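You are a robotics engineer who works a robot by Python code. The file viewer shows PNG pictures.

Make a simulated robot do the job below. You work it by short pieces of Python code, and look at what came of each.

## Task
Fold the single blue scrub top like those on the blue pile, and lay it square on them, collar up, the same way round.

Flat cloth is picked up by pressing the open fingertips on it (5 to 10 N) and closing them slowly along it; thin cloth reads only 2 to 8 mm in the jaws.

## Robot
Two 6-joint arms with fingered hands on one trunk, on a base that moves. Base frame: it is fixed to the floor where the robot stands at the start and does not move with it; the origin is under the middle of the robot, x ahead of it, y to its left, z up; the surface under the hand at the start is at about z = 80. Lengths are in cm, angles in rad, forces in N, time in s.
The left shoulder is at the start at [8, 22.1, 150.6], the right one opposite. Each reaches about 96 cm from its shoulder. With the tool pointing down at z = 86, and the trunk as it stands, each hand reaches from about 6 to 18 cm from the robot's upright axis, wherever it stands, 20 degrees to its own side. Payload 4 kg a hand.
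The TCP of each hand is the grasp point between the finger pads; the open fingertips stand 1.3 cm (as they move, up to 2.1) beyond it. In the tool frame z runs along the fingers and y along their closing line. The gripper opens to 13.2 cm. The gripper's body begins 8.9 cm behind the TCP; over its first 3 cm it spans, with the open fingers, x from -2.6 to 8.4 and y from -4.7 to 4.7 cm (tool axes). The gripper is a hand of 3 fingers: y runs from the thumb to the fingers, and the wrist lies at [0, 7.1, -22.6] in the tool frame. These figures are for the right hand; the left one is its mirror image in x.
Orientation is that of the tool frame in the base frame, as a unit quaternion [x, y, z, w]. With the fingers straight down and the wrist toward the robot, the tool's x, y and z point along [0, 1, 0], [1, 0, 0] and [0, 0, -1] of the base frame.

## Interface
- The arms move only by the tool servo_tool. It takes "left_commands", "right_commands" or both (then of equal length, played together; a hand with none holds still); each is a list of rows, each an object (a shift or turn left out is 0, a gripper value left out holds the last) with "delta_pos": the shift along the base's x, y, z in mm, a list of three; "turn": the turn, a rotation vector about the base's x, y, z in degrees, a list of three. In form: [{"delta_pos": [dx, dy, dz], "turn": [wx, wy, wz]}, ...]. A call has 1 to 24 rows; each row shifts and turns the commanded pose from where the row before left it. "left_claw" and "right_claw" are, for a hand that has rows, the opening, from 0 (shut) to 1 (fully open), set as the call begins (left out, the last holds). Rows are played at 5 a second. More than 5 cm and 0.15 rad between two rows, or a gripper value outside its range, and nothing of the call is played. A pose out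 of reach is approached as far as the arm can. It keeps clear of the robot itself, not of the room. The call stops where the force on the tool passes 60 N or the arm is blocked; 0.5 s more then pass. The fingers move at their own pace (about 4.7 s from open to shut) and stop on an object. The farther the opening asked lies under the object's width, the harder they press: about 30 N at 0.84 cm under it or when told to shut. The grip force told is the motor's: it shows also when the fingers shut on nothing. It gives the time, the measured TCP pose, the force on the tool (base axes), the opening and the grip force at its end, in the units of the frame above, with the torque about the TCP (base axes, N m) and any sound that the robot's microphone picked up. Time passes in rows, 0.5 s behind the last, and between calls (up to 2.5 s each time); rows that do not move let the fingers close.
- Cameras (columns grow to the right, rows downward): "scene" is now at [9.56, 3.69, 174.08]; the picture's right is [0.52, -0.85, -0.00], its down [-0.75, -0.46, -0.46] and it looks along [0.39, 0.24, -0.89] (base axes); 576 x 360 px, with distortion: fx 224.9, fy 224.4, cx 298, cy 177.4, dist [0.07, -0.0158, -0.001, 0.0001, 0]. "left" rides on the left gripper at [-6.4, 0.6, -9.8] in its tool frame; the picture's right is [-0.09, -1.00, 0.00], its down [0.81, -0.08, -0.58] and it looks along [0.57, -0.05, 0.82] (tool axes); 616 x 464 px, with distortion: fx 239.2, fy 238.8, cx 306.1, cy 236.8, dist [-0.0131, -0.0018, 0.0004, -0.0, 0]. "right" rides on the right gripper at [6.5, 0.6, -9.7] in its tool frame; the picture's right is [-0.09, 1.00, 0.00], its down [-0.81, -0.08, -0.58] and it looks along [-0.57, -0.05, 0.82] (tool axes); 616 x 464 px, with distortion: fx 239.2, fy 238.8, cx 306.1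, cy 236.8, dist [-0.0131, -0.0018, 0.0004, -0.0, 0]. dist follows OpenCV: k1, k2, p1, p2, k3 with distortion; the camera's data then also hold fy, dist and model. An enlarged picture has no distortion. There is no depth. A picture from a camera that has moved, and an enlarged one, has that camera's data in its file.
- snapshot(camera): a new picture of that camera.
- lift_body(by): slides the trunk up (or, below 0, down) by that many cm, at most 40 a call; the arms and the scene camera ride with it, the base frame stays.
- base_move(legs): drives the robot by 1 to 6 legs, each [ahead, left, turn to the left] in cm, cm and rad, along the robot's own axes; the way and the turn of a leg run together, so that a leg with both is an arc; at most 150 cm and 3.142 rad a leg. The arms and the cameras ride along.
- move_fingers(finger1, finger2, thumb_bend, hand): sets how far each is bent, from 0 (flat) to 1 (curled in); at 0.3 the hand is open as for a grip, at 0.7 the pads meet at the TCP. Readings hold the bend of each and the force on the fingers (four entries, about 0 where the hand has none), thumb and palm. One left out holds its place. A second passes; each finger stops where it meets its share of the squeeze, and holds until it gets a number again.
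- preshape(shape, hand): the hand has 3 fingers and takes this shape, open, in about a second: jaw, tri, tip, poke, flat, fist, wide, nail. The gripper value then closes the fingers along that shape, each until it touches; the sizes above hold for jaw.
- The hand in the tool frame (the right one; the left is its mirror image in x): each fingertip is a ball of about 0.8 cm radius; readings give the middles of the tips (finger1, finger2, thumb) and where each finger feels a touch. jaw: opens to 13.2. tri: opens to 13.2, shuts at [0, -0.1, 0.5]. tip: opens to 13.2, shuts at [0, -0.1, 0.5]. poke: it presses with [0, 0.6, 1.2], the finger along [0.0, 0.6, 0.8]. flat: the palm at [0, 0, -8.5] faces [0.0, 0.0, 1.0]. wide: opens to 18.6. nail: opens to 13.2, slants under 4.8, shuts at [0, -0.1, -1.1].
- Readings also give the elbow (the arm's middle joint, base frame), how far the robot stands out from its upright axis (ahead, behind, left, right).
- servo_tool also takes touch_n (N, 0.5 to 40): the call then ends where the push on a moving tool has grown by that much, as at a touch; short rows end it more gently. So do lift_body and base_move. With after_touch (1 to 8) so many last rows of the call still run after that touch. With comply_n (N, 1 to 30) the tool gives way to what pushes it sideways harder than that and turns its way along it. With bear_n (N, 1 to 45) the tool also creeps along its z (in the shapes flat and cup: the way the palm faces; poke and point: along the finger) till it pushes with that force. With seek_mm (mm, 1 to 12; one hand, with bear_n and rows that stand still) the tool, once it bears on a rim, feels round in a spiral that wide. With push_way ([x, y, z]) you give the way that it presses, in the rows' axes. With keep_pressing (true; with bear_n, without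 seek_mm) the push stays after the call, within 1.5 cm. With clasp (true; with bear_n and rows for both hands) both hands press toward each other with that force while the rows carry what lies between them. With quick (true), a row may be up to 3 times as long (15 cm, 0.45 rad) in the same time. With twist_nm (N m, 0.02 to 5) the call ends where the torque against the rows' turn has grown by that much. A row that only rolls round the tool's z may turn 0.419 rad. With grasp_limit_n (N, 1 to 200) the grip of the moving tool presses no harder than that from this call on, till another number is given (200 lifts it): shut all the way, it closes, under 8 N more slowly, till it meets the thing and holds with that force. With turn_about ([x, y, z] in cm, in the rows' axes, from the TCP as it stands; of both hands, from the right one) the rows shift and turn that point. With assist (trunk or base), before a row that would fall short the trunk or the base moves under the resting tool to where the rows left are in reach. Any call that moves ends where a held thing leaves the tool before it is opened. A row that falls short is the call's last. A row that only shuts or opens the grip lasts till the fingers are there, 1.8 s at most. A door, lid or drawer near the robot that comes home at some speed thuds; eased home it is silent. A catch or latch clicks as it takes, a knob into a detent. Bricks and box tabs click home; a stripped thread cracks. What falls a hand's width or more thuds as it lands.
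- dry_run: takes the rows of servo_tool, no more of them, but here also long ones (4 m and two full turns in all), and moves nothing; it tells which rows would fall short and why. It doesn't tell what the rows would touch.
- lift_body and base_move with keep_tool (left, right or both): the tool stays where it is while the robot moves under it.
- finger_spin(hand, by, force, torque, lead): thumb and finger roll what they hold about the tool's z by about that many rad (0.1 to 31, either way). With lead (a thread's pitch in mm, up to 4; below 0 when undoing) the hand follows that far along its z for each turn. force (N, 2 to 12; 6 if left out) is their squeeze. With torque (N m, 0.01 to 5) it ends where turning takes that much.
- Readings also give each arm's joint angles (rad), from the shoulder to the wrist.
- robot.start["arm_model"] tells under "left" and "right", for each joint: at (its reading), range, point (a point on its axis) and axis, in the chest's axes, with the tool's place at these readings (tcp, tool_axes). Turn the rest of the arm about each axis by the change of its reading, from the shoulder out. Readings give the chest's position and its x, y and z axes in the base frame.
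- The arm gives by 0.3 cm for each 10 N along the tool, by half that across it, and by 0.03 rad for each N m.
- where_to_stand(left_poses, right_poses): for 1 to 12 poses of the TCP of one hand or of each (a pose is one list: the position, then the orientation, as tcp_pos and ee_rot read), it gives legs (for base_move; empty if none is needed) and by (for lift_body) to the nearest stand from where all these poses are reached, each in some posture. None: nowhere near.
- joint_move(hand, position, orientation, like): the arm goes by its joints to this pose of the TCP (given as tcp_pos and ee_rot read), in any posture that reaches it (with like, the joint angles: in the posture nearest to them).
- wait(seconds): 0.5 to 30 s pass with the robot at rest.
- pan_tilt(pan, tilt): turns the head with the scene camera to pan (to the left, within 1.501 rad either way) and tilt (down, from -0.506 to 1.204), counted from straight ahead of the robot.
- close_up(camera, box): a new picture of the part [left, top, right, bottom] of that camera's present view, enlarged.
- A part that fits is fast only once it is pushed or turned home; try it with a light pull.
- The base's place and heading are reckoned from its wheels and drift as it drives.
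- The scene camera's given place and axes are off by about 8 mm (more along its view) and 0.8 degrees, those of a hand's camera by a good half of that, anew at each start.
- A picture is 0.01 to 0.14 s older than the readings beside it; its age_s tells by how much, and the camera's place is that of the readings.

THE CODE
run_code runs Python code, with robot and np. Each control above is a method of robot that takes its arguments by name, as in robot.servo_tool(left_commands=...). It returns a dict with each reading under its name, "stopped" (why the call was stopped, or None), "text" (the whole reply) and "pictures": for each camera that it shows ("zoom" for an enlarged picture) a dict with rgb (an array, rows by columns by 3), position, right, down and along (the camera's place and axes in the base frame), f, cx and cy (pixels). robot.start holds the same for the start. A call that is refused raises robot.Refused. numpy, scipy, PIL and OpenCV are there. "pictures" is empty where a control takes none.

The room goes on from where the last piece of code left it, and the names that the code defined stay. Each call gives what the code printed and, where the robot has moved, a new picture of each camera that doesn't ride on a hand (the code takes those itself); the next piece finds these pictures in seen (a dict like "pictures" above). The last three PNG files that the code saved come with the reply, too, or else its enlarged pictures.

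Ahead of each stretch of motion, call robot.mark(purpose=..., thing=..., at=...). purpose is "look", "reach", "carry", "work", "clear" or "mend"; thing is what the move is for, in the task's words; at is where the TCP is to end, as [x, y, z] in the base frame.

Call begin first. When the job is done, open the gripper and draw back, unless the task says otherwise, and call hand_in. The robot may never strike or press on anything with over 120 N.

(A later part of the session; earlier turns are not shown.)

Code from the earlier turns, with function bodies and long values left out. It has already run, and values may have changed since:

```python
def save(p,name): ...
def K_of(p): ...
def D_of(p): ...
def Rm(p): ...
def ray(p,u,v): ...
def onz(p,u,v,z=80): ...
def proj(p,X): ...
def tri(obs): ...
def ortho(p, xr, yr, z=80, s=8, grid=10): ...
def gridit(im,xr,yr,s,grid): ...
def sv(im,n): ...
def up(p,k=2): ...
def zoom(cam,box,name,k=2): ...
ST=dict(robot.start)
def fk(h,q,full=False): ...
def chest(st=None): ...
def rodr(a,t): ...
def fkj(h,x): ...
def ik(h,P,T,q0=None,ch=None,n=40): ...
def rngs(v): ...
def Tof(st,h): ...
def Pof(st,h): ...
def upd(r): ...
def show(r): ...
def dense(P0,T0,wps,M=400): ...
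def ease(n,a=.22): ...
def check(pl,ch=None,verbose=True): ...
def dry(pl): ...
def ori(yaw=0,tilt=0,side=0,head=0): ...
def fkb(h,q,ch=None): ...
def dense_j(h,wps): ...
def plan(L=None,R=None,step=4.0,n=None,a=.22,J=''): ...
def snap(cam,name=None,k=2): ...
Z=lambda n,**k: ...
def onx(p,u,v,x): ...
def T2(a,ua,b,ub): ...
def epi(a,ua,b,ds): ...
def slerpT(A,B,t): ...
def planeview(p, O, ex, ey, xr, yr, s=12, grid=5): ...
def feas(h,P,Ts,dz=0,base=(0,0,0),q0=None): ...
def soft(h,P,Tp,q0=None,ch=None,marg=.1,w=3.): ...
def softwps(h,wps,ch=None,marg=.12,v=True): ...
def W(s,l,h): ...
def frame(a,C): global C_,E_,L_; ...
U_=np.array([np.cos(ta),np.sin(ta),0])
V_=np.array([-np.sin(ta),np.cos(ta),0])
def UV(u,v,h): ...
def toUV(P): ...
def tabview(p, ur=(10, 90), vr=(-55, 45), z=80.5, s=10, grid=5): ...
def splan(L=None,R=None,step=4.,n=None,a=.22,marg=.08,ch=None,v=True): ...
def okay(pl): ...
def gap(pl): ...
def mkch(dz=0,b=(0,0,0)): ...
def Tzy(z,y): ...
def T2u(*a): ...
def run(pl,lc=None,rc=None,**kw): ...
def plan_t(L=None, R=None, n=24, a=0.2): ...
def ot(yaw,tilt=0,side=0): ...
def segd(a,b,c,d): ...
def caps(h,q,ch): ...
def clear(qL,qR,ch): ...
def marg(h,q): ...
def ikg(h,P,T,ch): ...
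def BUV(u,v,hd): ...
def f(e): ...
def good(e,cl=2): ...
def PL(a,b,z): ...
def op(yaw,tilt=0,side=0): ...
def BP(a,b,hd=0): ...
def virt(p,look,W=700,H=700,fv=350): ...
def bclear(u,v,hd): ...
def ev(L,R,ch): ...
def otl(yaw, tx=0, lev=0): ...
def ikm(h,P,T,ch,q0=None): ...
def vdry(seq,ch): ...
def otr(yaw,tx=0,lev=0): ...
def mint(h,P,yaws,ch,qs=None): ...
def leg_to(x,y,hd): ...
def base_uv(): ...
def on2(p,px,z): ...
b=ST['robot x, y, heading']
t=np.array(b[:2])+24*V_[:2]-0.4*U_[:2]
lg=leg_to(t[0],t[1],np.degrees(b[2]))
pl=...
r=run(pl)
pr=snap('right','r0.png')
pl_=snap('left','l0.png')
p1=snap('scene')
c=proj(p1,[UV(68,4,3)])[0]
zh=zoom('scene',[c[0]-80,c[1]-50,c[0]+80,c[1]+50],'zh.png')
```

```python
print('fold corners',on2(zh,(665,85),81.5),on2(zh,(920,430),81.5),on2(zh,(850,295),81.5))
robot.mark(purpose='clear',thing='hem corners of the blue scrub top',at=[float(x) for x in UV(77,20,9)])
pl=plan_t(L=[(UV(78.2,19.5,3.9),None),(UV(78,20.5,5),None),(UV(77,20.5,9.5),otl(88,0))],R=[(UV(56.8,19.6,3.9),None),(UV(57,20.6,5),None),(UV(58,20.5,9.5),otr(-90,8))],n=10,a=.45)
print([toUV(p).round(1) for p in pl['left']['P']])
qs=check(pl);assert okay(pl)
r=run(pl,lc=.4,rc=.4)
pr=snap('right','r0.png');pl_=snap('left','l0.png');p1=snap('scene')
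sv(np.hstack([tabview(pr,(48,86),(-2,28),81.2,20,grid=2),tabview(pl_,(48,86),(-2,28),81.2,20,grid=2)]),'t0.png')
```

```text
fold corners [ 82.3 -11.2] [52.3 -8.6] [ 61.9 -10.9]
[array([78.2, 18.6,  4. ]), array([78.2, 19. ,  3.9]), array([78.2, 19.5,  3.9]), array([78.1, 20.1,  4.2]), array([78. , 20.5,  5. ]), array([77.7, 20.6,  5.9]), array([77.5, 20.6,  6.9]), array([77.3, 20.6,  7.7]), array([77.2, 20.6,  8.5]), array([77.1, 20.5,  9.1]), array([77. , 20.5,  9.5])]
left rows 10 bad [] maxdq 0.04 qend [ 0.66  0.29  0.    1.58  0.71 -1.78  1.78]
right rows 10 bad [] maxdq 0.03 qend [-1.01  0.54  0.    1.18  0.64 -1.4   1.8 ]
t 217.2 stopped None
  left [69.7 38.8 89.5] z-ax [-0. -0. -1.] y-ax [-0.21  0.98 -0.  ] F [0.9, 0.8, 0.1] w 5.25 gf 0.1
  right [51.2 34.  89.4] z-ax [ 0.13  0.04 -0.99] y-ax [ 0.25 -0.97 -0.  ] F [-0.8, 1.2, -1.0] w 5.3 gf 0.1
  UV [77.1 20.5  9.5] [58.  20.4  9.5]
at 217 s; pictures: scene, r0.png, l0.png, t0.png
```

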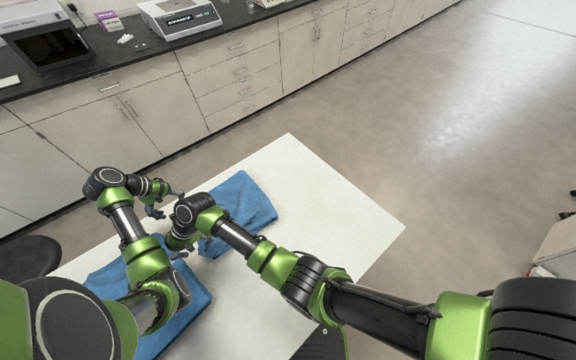

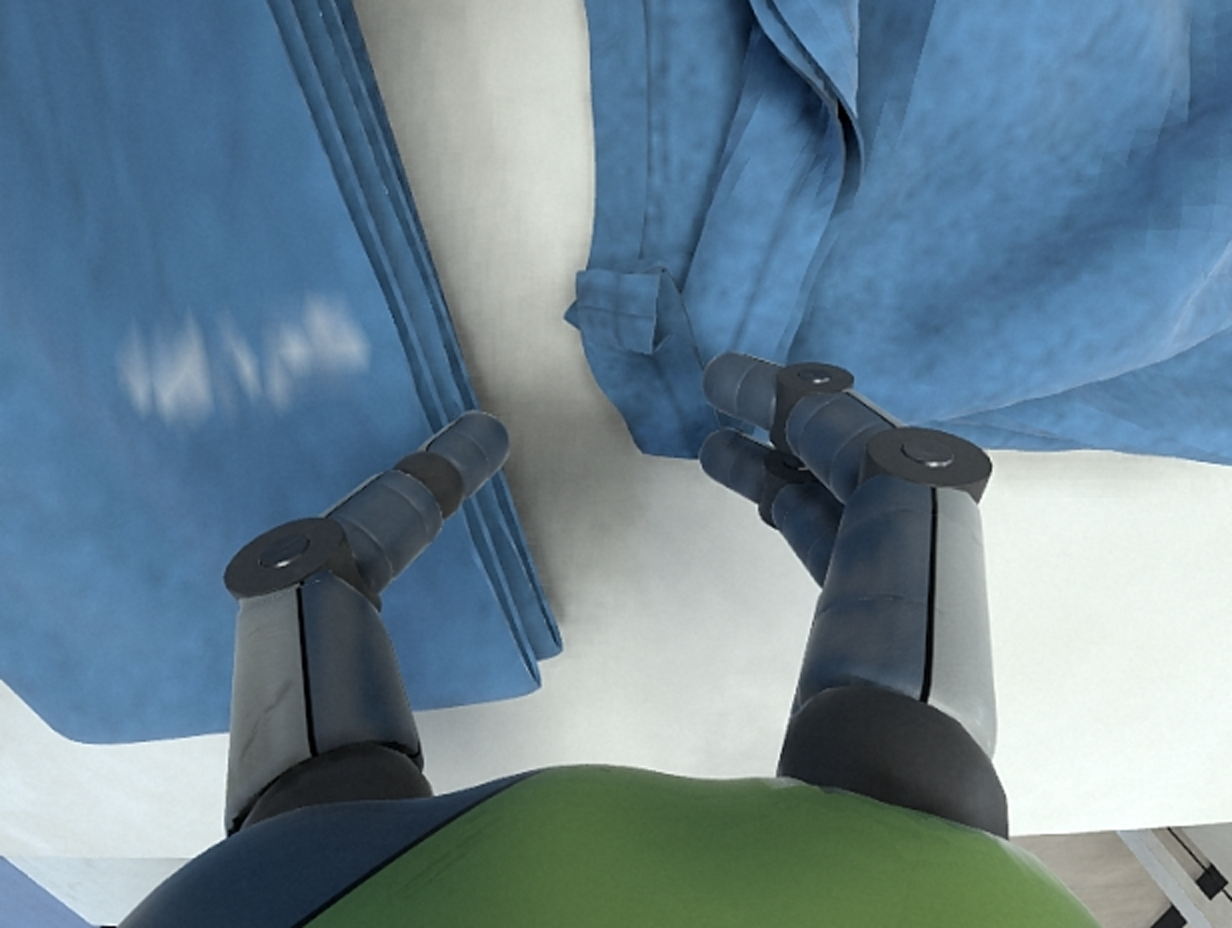

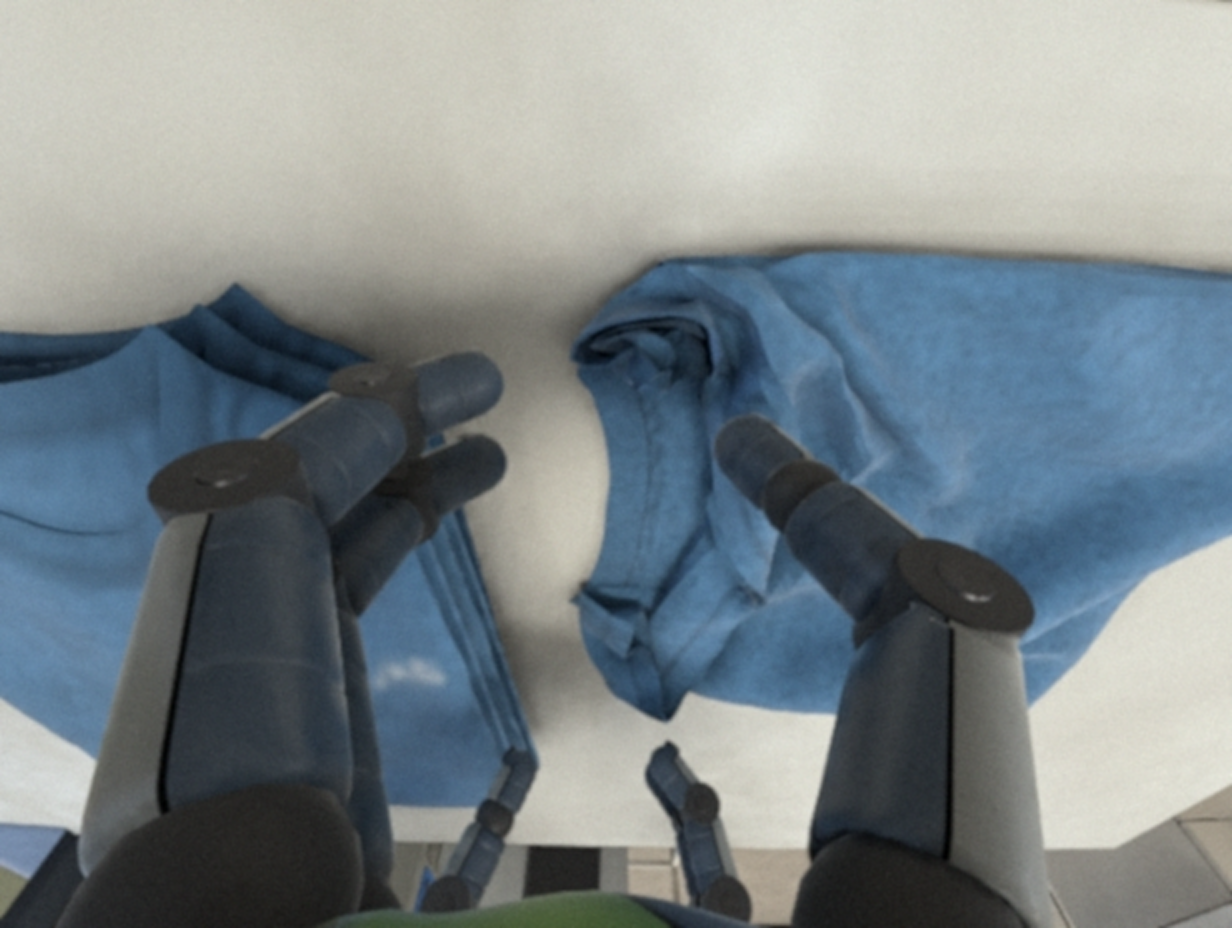

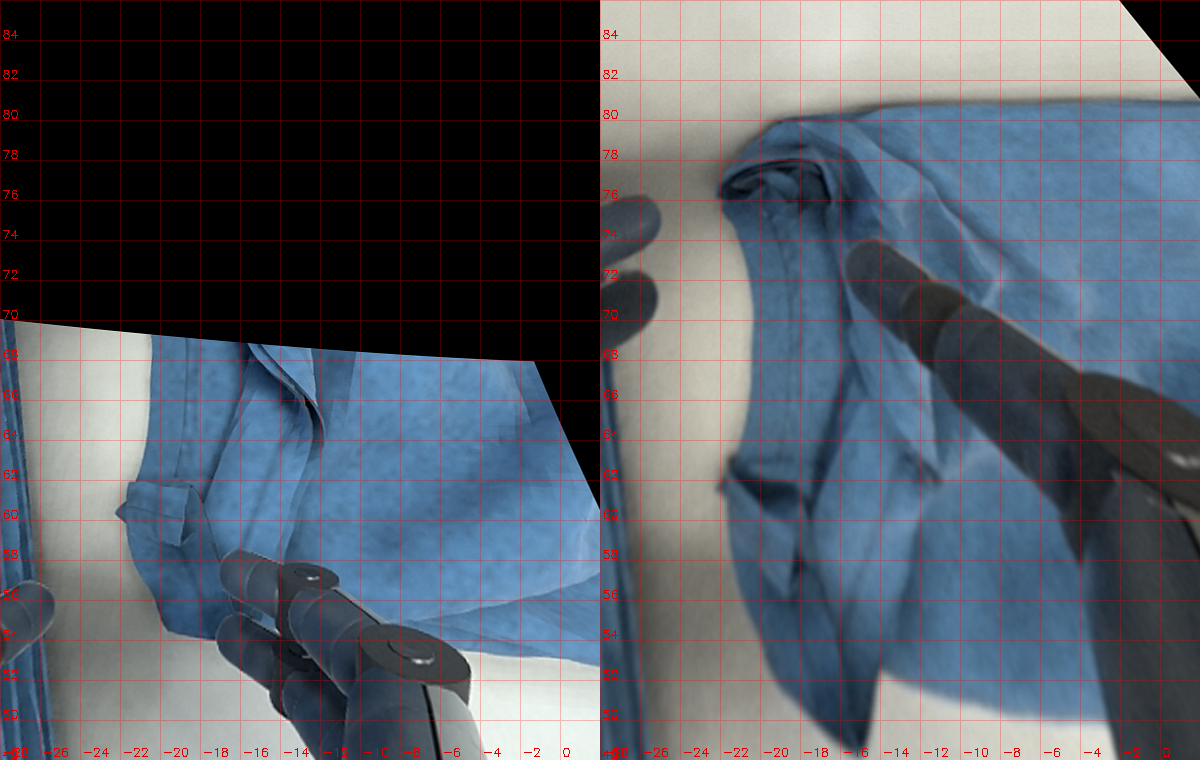

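```python
zr=zoom('right',[240,90,460,255],'zr.png');zl=zoom('left',[250,110,450,260],'zl.png');zl2=zoom('left',[250,250,450,400],'zl2.png')
```

```text
at 217 s; pictures: zr.png, zl.png, zl2.png
```

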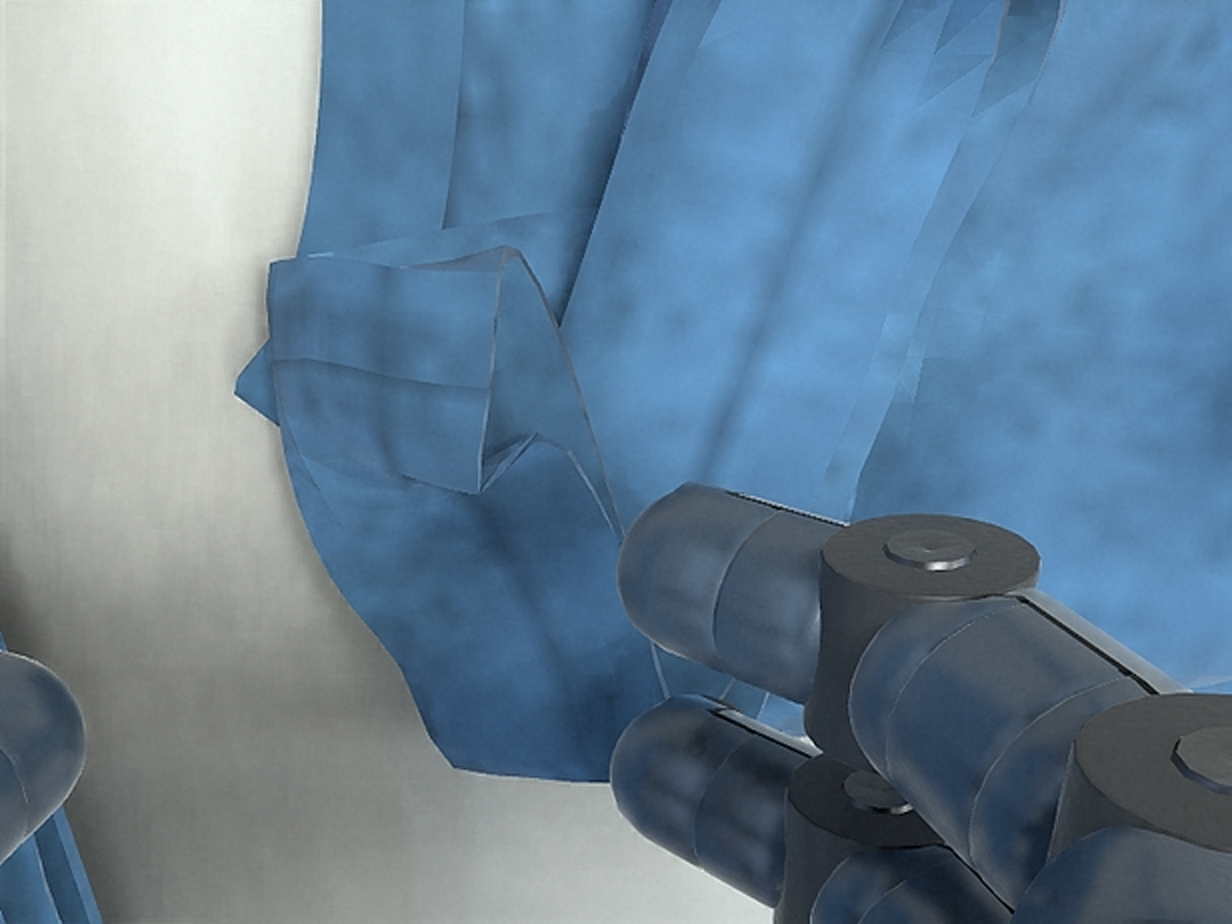

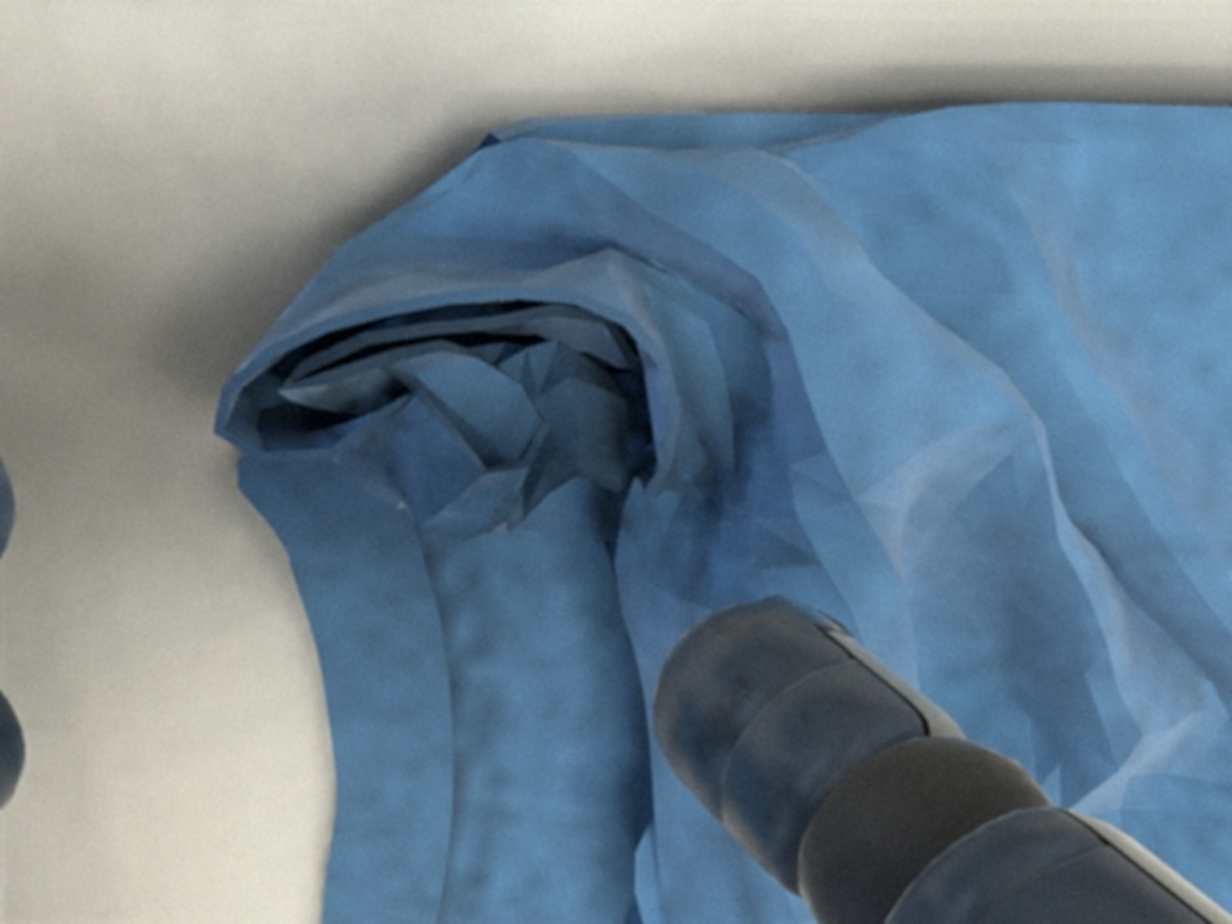

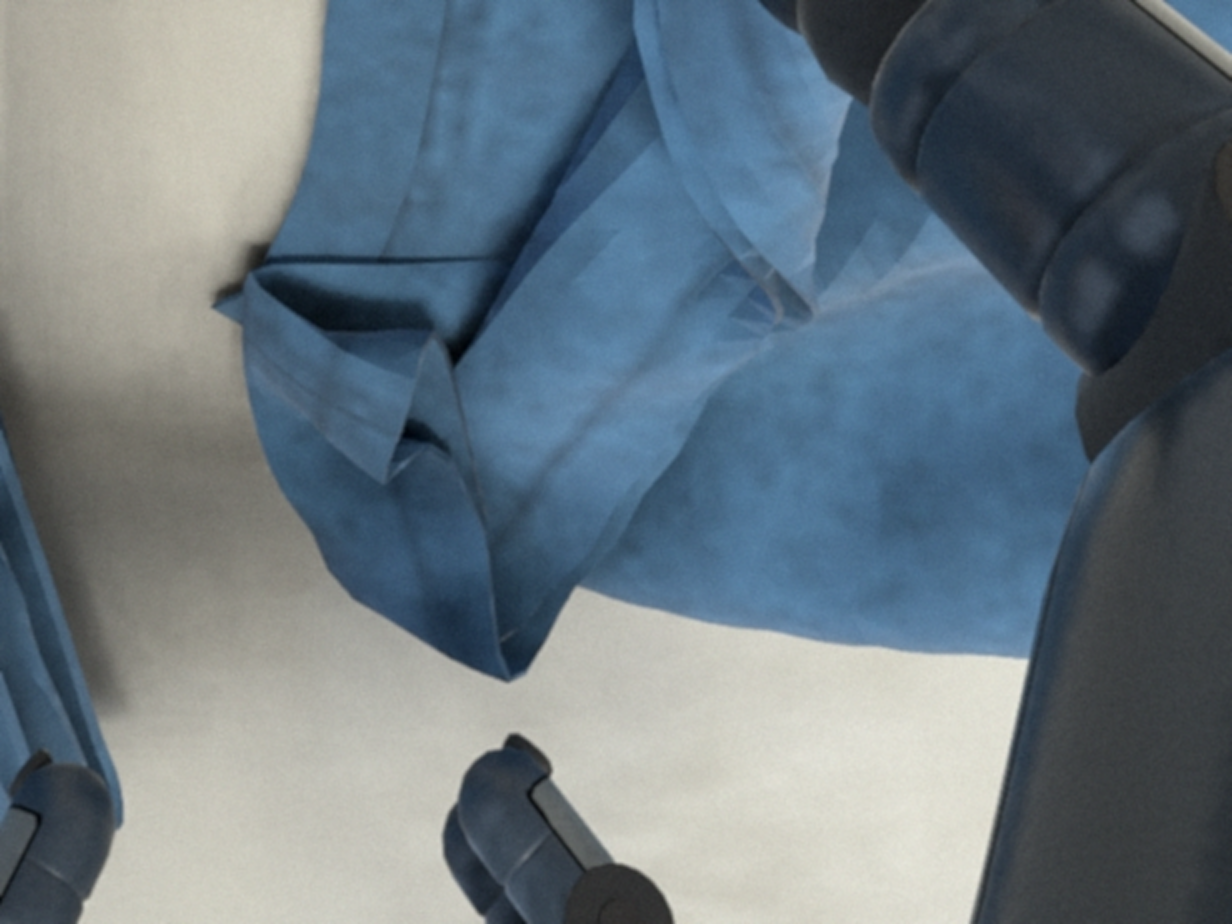

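```python
c=proj(p1,[UV(66,6,2)])[0];zh=zoom('scene',[c[0]-72,c[1]-45,c[0]+72,c[1]+45],'zh.png')
sv(tabview(zh,(45,90),(-18,30),81.5,20,grid=2),'t0.png')
```

```text
at 217 s; pictures: zh.png, t0.png
```

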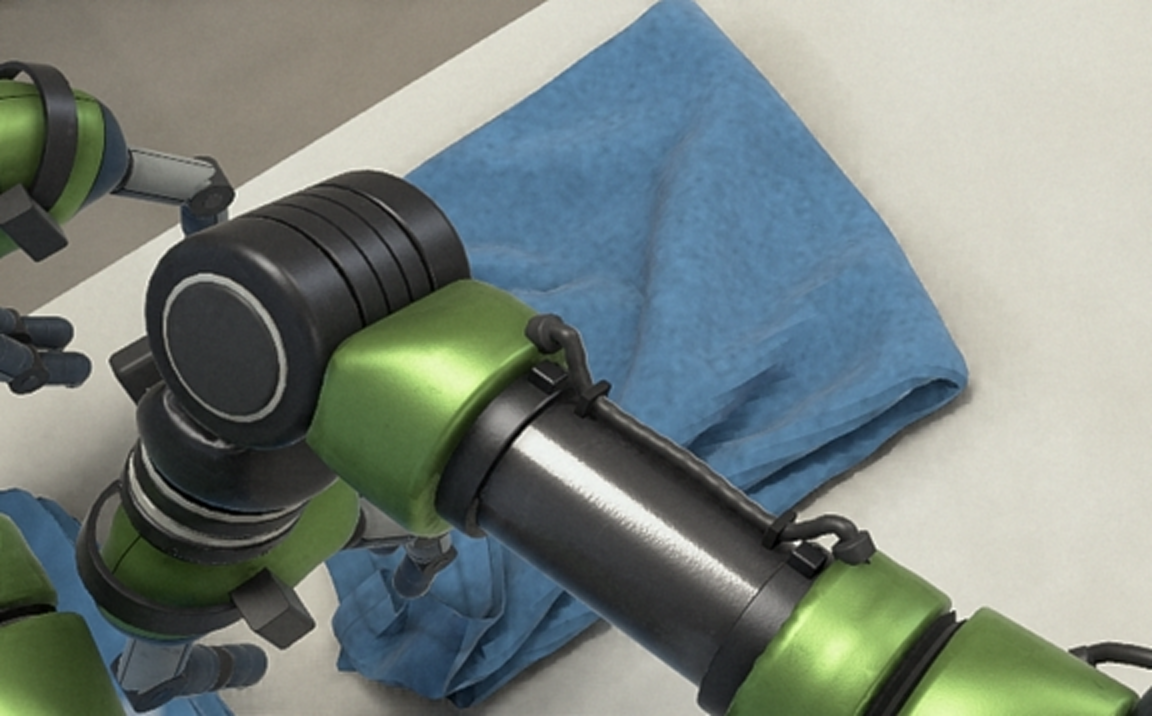

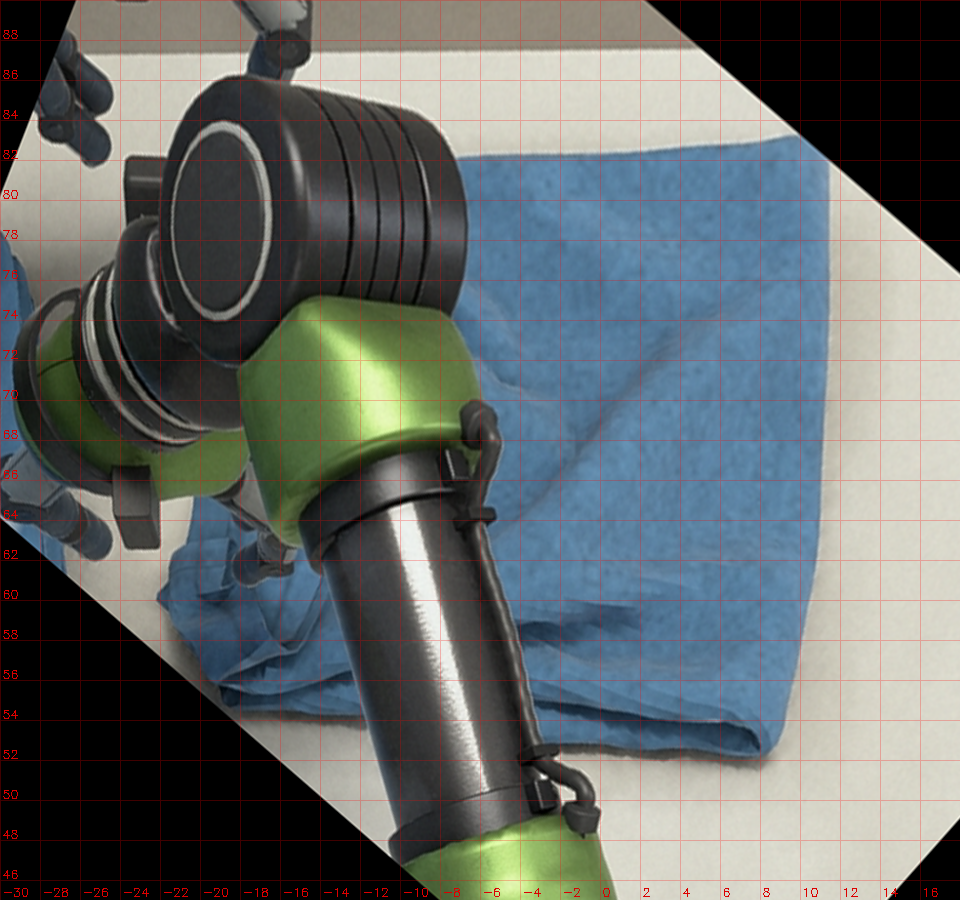

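```python
print('R thumb knuckle',T2u(pr,(285,550),pl_,(452,888)),'small joint',T2u(pr,(428,483),pl_,(495,818)),'tip',T2u(pr,(480,440),pl_,(516,768)))
print('near collar pt',T2u(zr,(237,393),zl2,(215,305)),'flap corner',T2u(zr,(271,265),zl2,(250,275)),'lip corner',T2u(zr,(480,490),zl2,(386,483)),'lip c2',T2u(zr,(510,248),zl2,(433,333)))
print('peak',T2u(zl2,(508,680),zh,(457,668)),T2u(zl2,(508,680),zh,(480,650)))
print('near sh corner',on2(zr,(453,768),80.5),on2(zh,(462,708),80.4),'far sh',on2(zl,(492,135),80.6),'far collar',on2(zl,(238,470),80.4))
for px in[(270,0),(400,330),(470,545),(535,690)]: print('pile top edge',on2(pr,px,85))
for px in[(355,0),(440,270),(500,470),(562,650)]: print('pile low edge',on2(pr,px,80.6))
print('pile corner L',on2(pl_,(155,327),85),on2(pl_,(236,285),81.5))
T=otl(90,0,10);print(toUV(T[:,2]+[0,0,80]).round(2));T=otr(-90,5,-10);print(toUV(T[:,2]+[0,0,80]).round(2))
ch=chest()
for lv in(0,8,12,16):
    for tr in(0,6):
        e=ev((UV(77.6,19,2.2),otl(90,0,lv)),(UV(57.7,19.4,2.2),otr(-90,tr,-lv)),ch);print(lv,tr,f(e),e['qL'],e['qR'])
```

```text
R thumb knuckle (array([58.9, 25.8, 13.6]), 0.09) small joint (array([58.6, 24.6, 11. ]), 0.22) tip (array([58.8, 23.9,  9. ]), 0.22)
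near collar pt (array([60.1, 22.2,  0. ]), 0.06) flap corner (array([61.8, 21.6,  0.7]), 0.03) lip corner (array([59.3, 18.9,  3.3]), 0.13) lip c2 (array([61.9, 18.3,  1.9]), 0.19)
peak (array([55. , 16.9,  4.9]), 0.81) (array([55. , 16.4,  4.8]), 0.24)
near sh corner [54.1 19.6] [55.2 18.8] far sh [79.8 18.9] far collar [75.3 21.9]
pile top edge [68.8 27.7]
pile top edge [61.  26.8]
pile top edge [52.8 26.5]
pile top edge [44.5 25.3]
pile low edge [70.2 27.4]
pile low edge [62.3 26.7]
pile low edge [53.8 26.1]
pile low edge [42.2 24.8]
pile corner L [78.1 34.6] [78.5 34.2]
[-0.   -0.17 -0.98]
[ 0.09 -0.17 -0.98]
0 0 eL0.0 eR0.0 mL0.43 mR0.71 cl1.8 [ 0.63  0.28  0.    1.37  0.69 -1.58  1.69] [-0.97  0.66  0.    0.76  0.71 -1.29  1.68]
0 6 eL0.0 eR0.0 mL0.43 mR0.75 cl1.5 [ 0.63  0.28  0.    1.37  0.69 -1.58  1.69] [-0.99  0.57  0.    0.93  0.68 -1.26  1.66]
8 0 eL0.0 eR0.0 mL0.42 mR0.68 cl1.1 [ 0.69  0.28  0.    1.34  0.84 -1.58  1.63] [-1.03  0.7   0.    0.72  0.56 -1.28  1.76]
8 6 eL0.0 eR0.0 mL0.42 mR0.76 cl0.7 [ 0.69  0.28  0.    1.34  0.84 -1.58  1.63] [-1.04  0.59  0.    0.9   0.53 -1.25  1.76]
12 0 eL0.0 eR0.0 mL0.42 mR0.65 cl0.6 [ 0.72  0.28  0.    1.32  0.91 -1.59  1.59] [-1.05  0.72  0.    0.68  0.49 -1.27  1.79]
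12 6 eL0.0 eR0.0 mL0.42 mR0.76 cl0.2 [ 0.72  0.28  0.    1.32  0.91 -1.59  1.59] [-1.07  0.61  0.    0.87  0.45 -1.24  1.8 ]
16 0 eL0.0 eR0.0 mL0.41 mR0.59 cl0.2 [ 0.75  0.28  0.    1.29  0.98 -1.6   1.55] [-1.08  0.76  0.    0.62  0.41 -1.25  1.83]
16 6 eL0.0 eR0.0 mL0.41 mR0.77 cl-0.2 [ 0.75  0.28  0.    1.29  0.98 -1.6   1.55] [-1.09  0.64  0.    0.83  0.37 -1.24  1.84]
at 217 s; pictures: none, as the robot has not moved
```

```python
robot.mark(purpose='reach',thing='shoulders of the folded scrub top, all layers',at=[float(x) for x in UV(77.6,19,2.3)])
TL1=otl(90,0,10);TR1=otr(-90,3,-10)
pl=plan(L=[(UV(77.5,19.5,6),otl(90,0,8)),(UV(77.6,19.2,2.6),TL1)],R=[(UV(57.8,19.4,6.5),otr(-90,4,-8)),(UV(57.8,19.2,2.5),TR1)],n=8)
qs=check(pl);assert okay(pl)
r=run(pl,lc=.5,rc=.43,touch_n=8)
r=robot.servo_tool(left_commands=Z(4),right_commands=Z(4),bear_n=7);show(r)
for h in('left','right'):
    P=Pof(ST,h);T=Tof(ST,h);print(h,toUV(P).round(1),[toUV(P+T@np.array(t)).round(2) for t in ST[h+'_fingertips']],r.get(h+'_finger forces'),r.get(h+'_touch'))
pr=snap('right','r0.png');pl_=snap('left','l0.png')
```

```text
left rows 8 bad [] maxdq 0.04 qend [ 0.71  0.28  0.    1.34  0.87 -1.6   1.61]
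right rows 8 bad [] maxdq 0.06 qend [-1.04  0.65  0.    0.82  0.5  -1.28  1.78]
t 220.8 stopped None
  left [70.5 37.7 82.6] z-ax [ 0.05 -0.16 -0.99] y-ax [-0.24  0.96 -0.17] F [1.2, 0.9, 0.6] w 6.58 gf 0.1
  right [51.3 32.8 82.6] z-ax [ 0.1  -0.16 -0.98] y-ax [ 0.23 -0.96  0.18] F [-0.9, 0.1, 1.3] w 5.67 gf 0.0
  UV [77.6 19.2  2.6] [57.8 19.2  2.5]
t 222.1 stopped None
  left [70.5 37.6 82.1] z-ax [ 0.05 -0.16 -0.99] y-ax [-0.24  0.96 -0.17] F [1.3, 0.9, 3.4] w 6.58 gf 0.1
  right [51.4 32.8 82.2] z-ax [ 0.1  -0.16 -0.98] y-ax [ 0.23 -0.96  0.18] F [0.0, -1.5, 3.2] w 5.62 gf 0.1
left [77.6 19.1  2.1] [array([78.77, 23.06,  1.02]), array([76.35, 23.05,  0.99]), array([77.54, 14.97,  2.39])] [0.2, 1.8, 0.1, 0.0, 0.0, 0.0] [None, [1.37, 4.18, 1.35], None]
right [57.9 19.2  2.2] [array([58.99, 15.56,  2.36]), array([56.68, 15.45,  2.28]), array([57.93, 22.7 ,  1.1 ])] [0.0, 0.0, 0.0, 0.0, 2.2, 0.0] [None, None, [-0.21, -6.65, -4.3]]
at 223 s; pictures: scene, r0.png, l0.png
```

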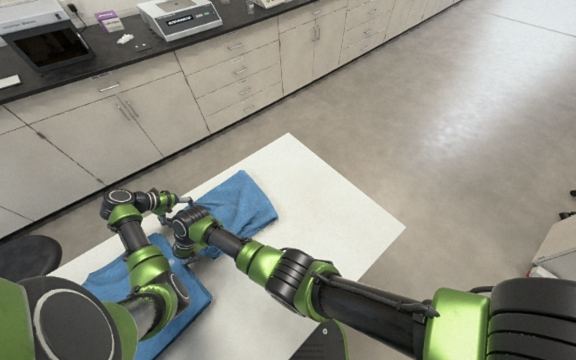

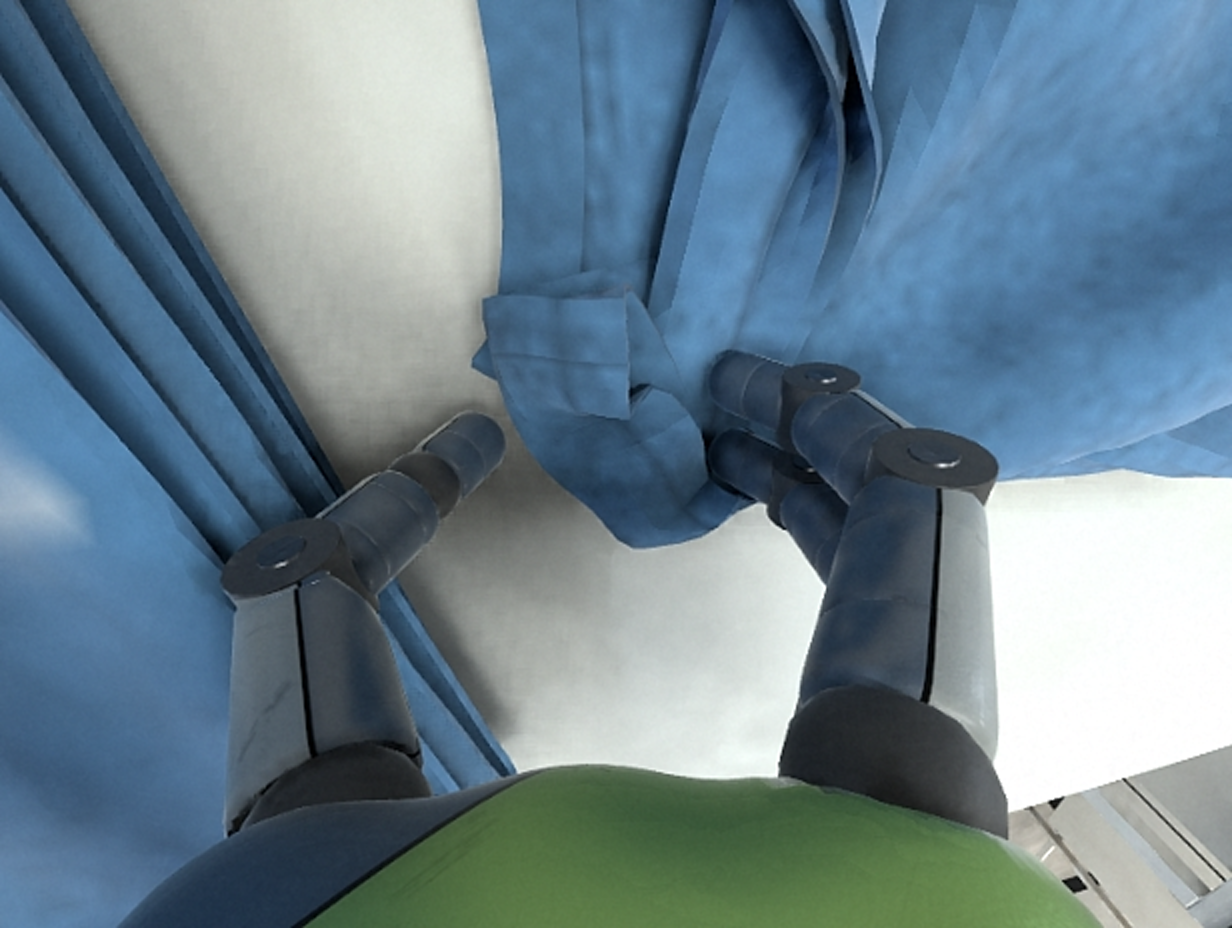

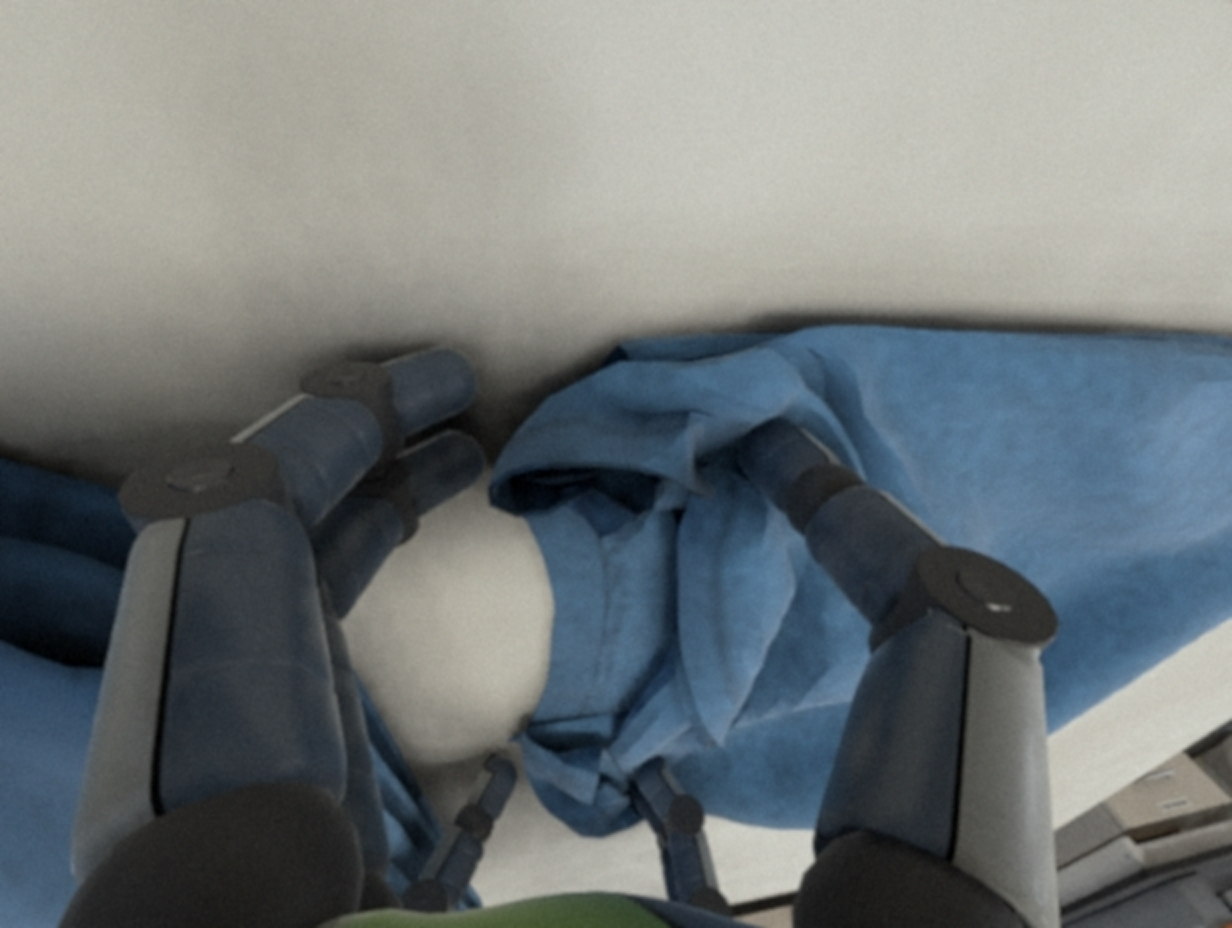

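```python
def sweep(tot,dz,n,N):
    return [dict(delta_pos=[float(x) for x in 10*(-V_*tot/n+np.array([0,0,dz/n]))]) for _ in range(n)]+Z(N-n)
r=robot.servo_tool(left_commands=sweep(2.6,-.55,10,13),right_commands=sweep(2.5,-.6,9,13),left_claw=0,right_claw=0,bear_n=7);show(r)
for h in('left','right'):
    P=Pof(ST,h);T=Tof(ST,h);print(h,toUV(P).round(1),[toUV(P+T@np.array(t)).round(2) for t in ST[h+'_fingertips']],r.get(h+'_finger forces'),r.get(h+'_touch'))
pr=snap('right','r0.png');pl_=snap('left','l0.png')
```

```text
t 226.0 stopped None
  left [71.1 35.2 82. ] z-ax [ 0.05 -0.16 -0.99] y-ax [-0.24  0.96 -0.17] F [1.1, 2.6, 7.0] w 0.99 gf 26.0
  right [52.  30.4 82.2] z-ax [ 0.1  -0.16 -0.98] y-ax [ 0.23 -0.96  0.18] F [-0.3, 1.1, 6.5] w 0.44 gf 29.8
left [77.6 16.7  2. ] [array([78.77, 17.  ,  1.21]), array([76.31, 17.04,  1.27]), array([77.58, 14.05,  2.03])] [0.0, 0.0, 0.0, 0.0, 0.1, 0.1] None
right [57.9 16.7  2.2] [array([59.13, 15.49,  1.94]), array([56.77, 15.4 ,  1.8 ]), array([57.92, 17.29,  1.74])] [0.0, 0.0, 0.1, 0.0, 0.1, 0.0] None
at 227 s; pictures: scene, r0.png, l0.png
```

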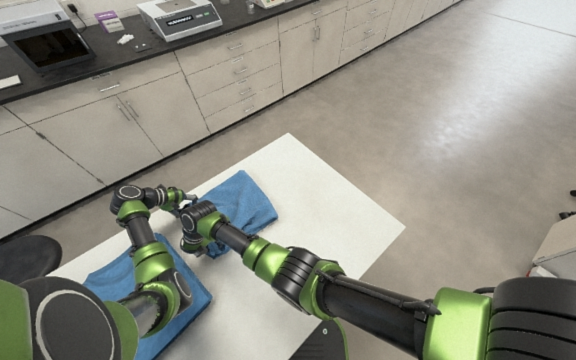

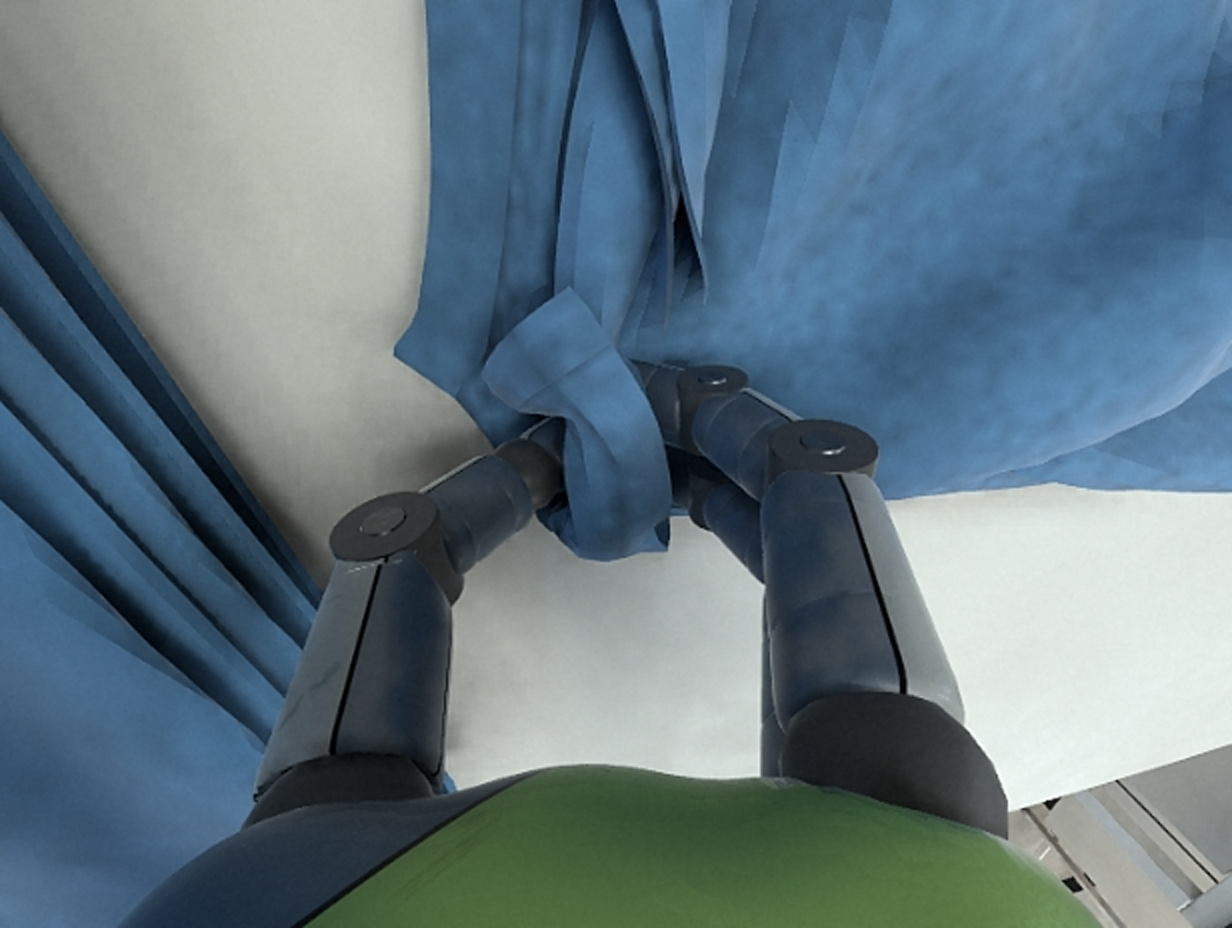

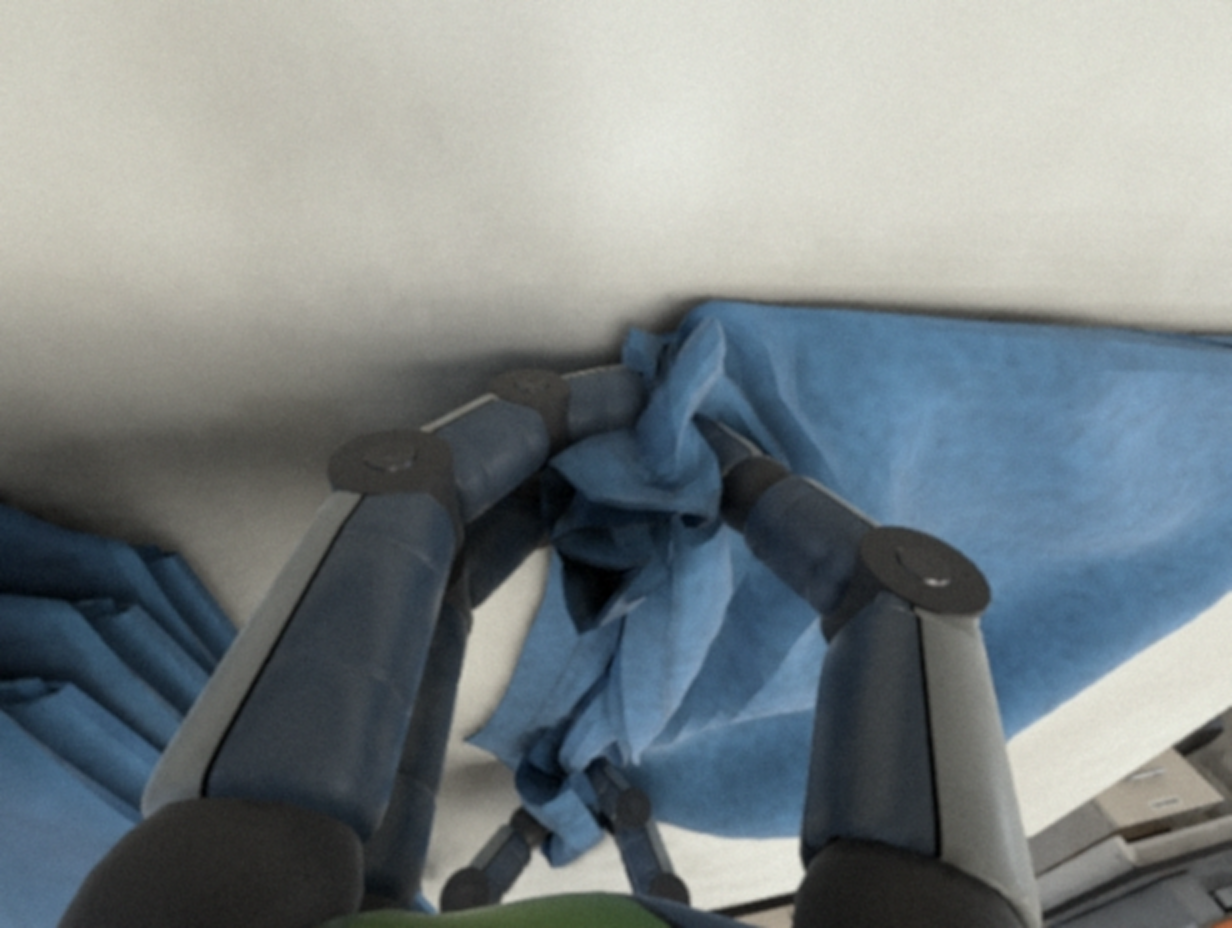

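```python
zr=zoom('right',[170,120,370,290],'zr.png')
print('R edge pts',[on2(pr,px,80.4) for px in[(396,353),(458,398),(490,443)]])
ch=chest();PLn=Pof(ST,'left')
for lv in(16,20,25):
  for tr in(0,4):
    for dzL,lvL in[(0,10),(3,10),(3,18)]:
        e=ev((PLn+[0,0,dzL],otl(90,0,lvL)),(UV(57.8,18.7,2.3),otr(-90,tr,-lv)),ch);print(lv,tr,dzL,lvL,f(e))
```

```text
R edge pts [array([60.9, 21.2]), array([59.6, 20.1]), array([58.2, 19.6])]
16 0 0 10 eL0.0 eR0.0 mL0.46 mR0.60 cl-1.2
16 0 3 10 eL0.0 eR0.0 mL0.41 mR0.60 cl-0.9
16 0 3 18 eL0.0 eR0.0 mL0.40 mR0.60 cl0.2
16 4 0 10 eL0.0 eR0.0 mL0.46 mR0.75 cl-1.6
16 4 3 10 eL0.0 eR0.0 mL0.41 mR0.75 cl-1.2
16 4 3 18 eL0.0 eR0.0 mL0.40 mR0.75 cl-0.1
20 0 0 10 eL0.0 eR0.0 mL0.46 mR0.52 cl-2.1
20 0 3 10 eL0.0 eR0.0 mL0.41 mR0.52 cl-1.8
20 0 3 18 eL0.0 eR0.0 mL0.40 mR0.52 cl-0.8
20 4 0 10 eL0.0 eR0.0 mL0.46 mR0.69 cl-2.5
20 4 3 10 eL0.0 eR0.0 mL0.41 mR0.69 cl-2.2
20 4 3 18 eL0.0 eR0.0 mL0.40 mR0.69 cl-1.1
25 0 0 10 eL0.0 eR0.0 mL0.46 mR0.36 cl-3.2
25 0 3 10 eL0.0 eR0.0 mL0.41 mR0.36 cl-3.0
25 0 3 18 eL0.0 eR0.0 mL0.40 mR0.36 cl-1.8
25 4 0 10 eL0.0 eR0.0 mL0.46 mR0.60 cl-3.6
25 4 3 10 eL0.0 eR0.0 mL0.41 mR0.60 cl-3.5
25 4 3 18 eL0.0 eR0.0 mL0.40 mR0.60 cl-2.2
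at 227 s; pictures: zr.png
```

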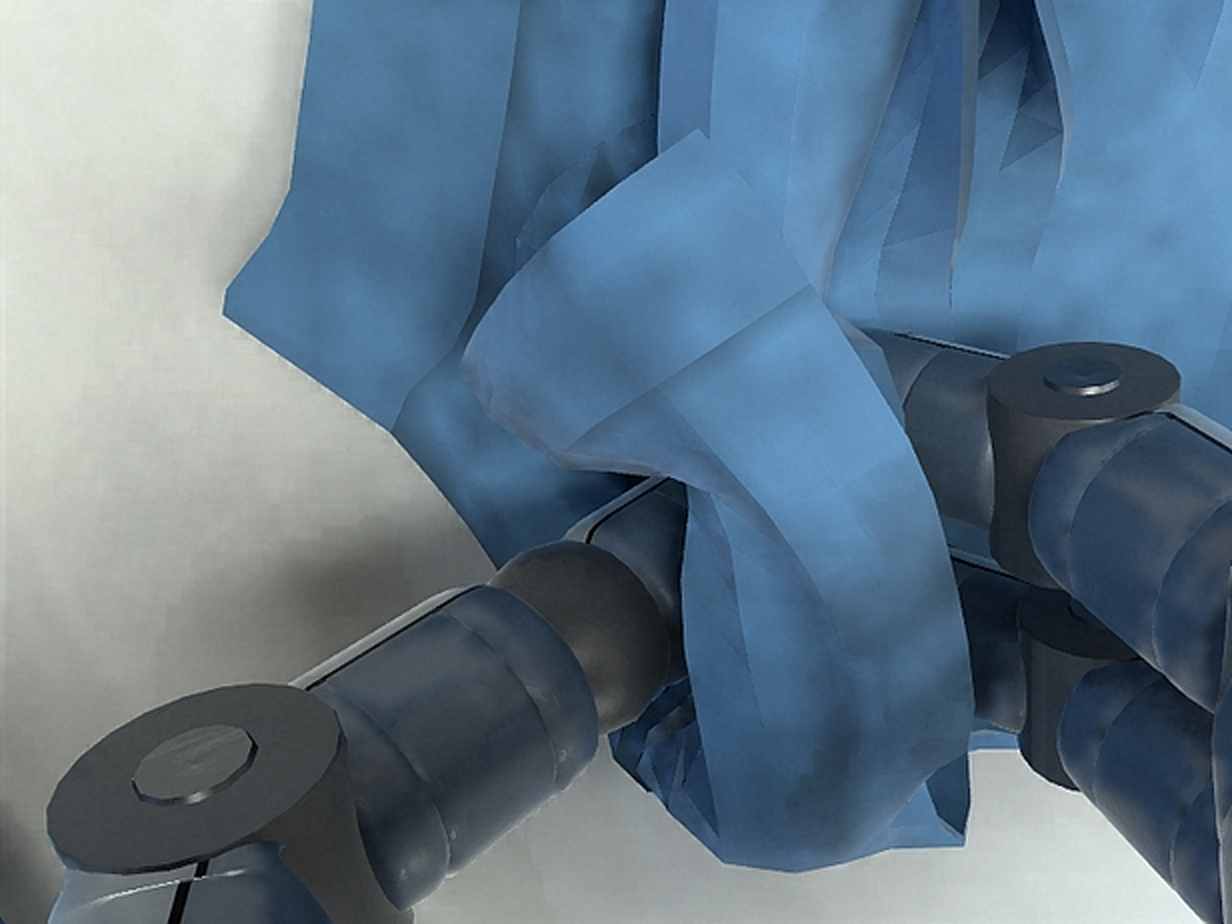

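```python
robot.mark(purpose='carry',thing='folded blue scrub top',at=[float(x) for x in UV(77.6,15.5,6)])
pl=plan_t(L=[(UV(77.6,15.9,6),otl(90,0,12))],R=[(UV(57.9,15.9,6),otr(-90,3,-10))],n=5)
qs=check(pl);assert okay(pl)
r=run(pl)
pr=snap('right','r0.png');pl_=snap('left','l0.png')
c=proj(snap('scene'),[UV(62,15,3)])[0];zh=zoom('scene',[c[0]-48,c[1]-30,c[0]+48,c[1]+30],'zh.png')
```

```text
left rows 5 bad [] maxdq 0.03 qend [ 0.65  0.28  0.    1.42  0.9  -1.61  1.71]
right rows 5 bad [] maxdq 0.04 qend [-0.99  0.6   0.    1.01  0.5  -1.42  1.8 ]
t 228.4 stopped None
  left [71.3 34.3 85.7] z-ax [ 0.04 -0.2  -0.98] y-ax [-0.24  0.95 -0.2 ] F [1.5, 0.9, -0.3] w 1.09 gf 30.0
  right [52.2 29.6 85.7] z-ax [ 0.09 -0.16 -0.98] y-ax [ 0.23 -0.96  0.17] F [-1.1, 0.2, -0.6] w 0.42 gf 30.4
  UV [77.5 15.8  5.7] [57.8 15.9  5.7]
at 229 s; pictures: scene, r0.png, l0.png, zh.png
```

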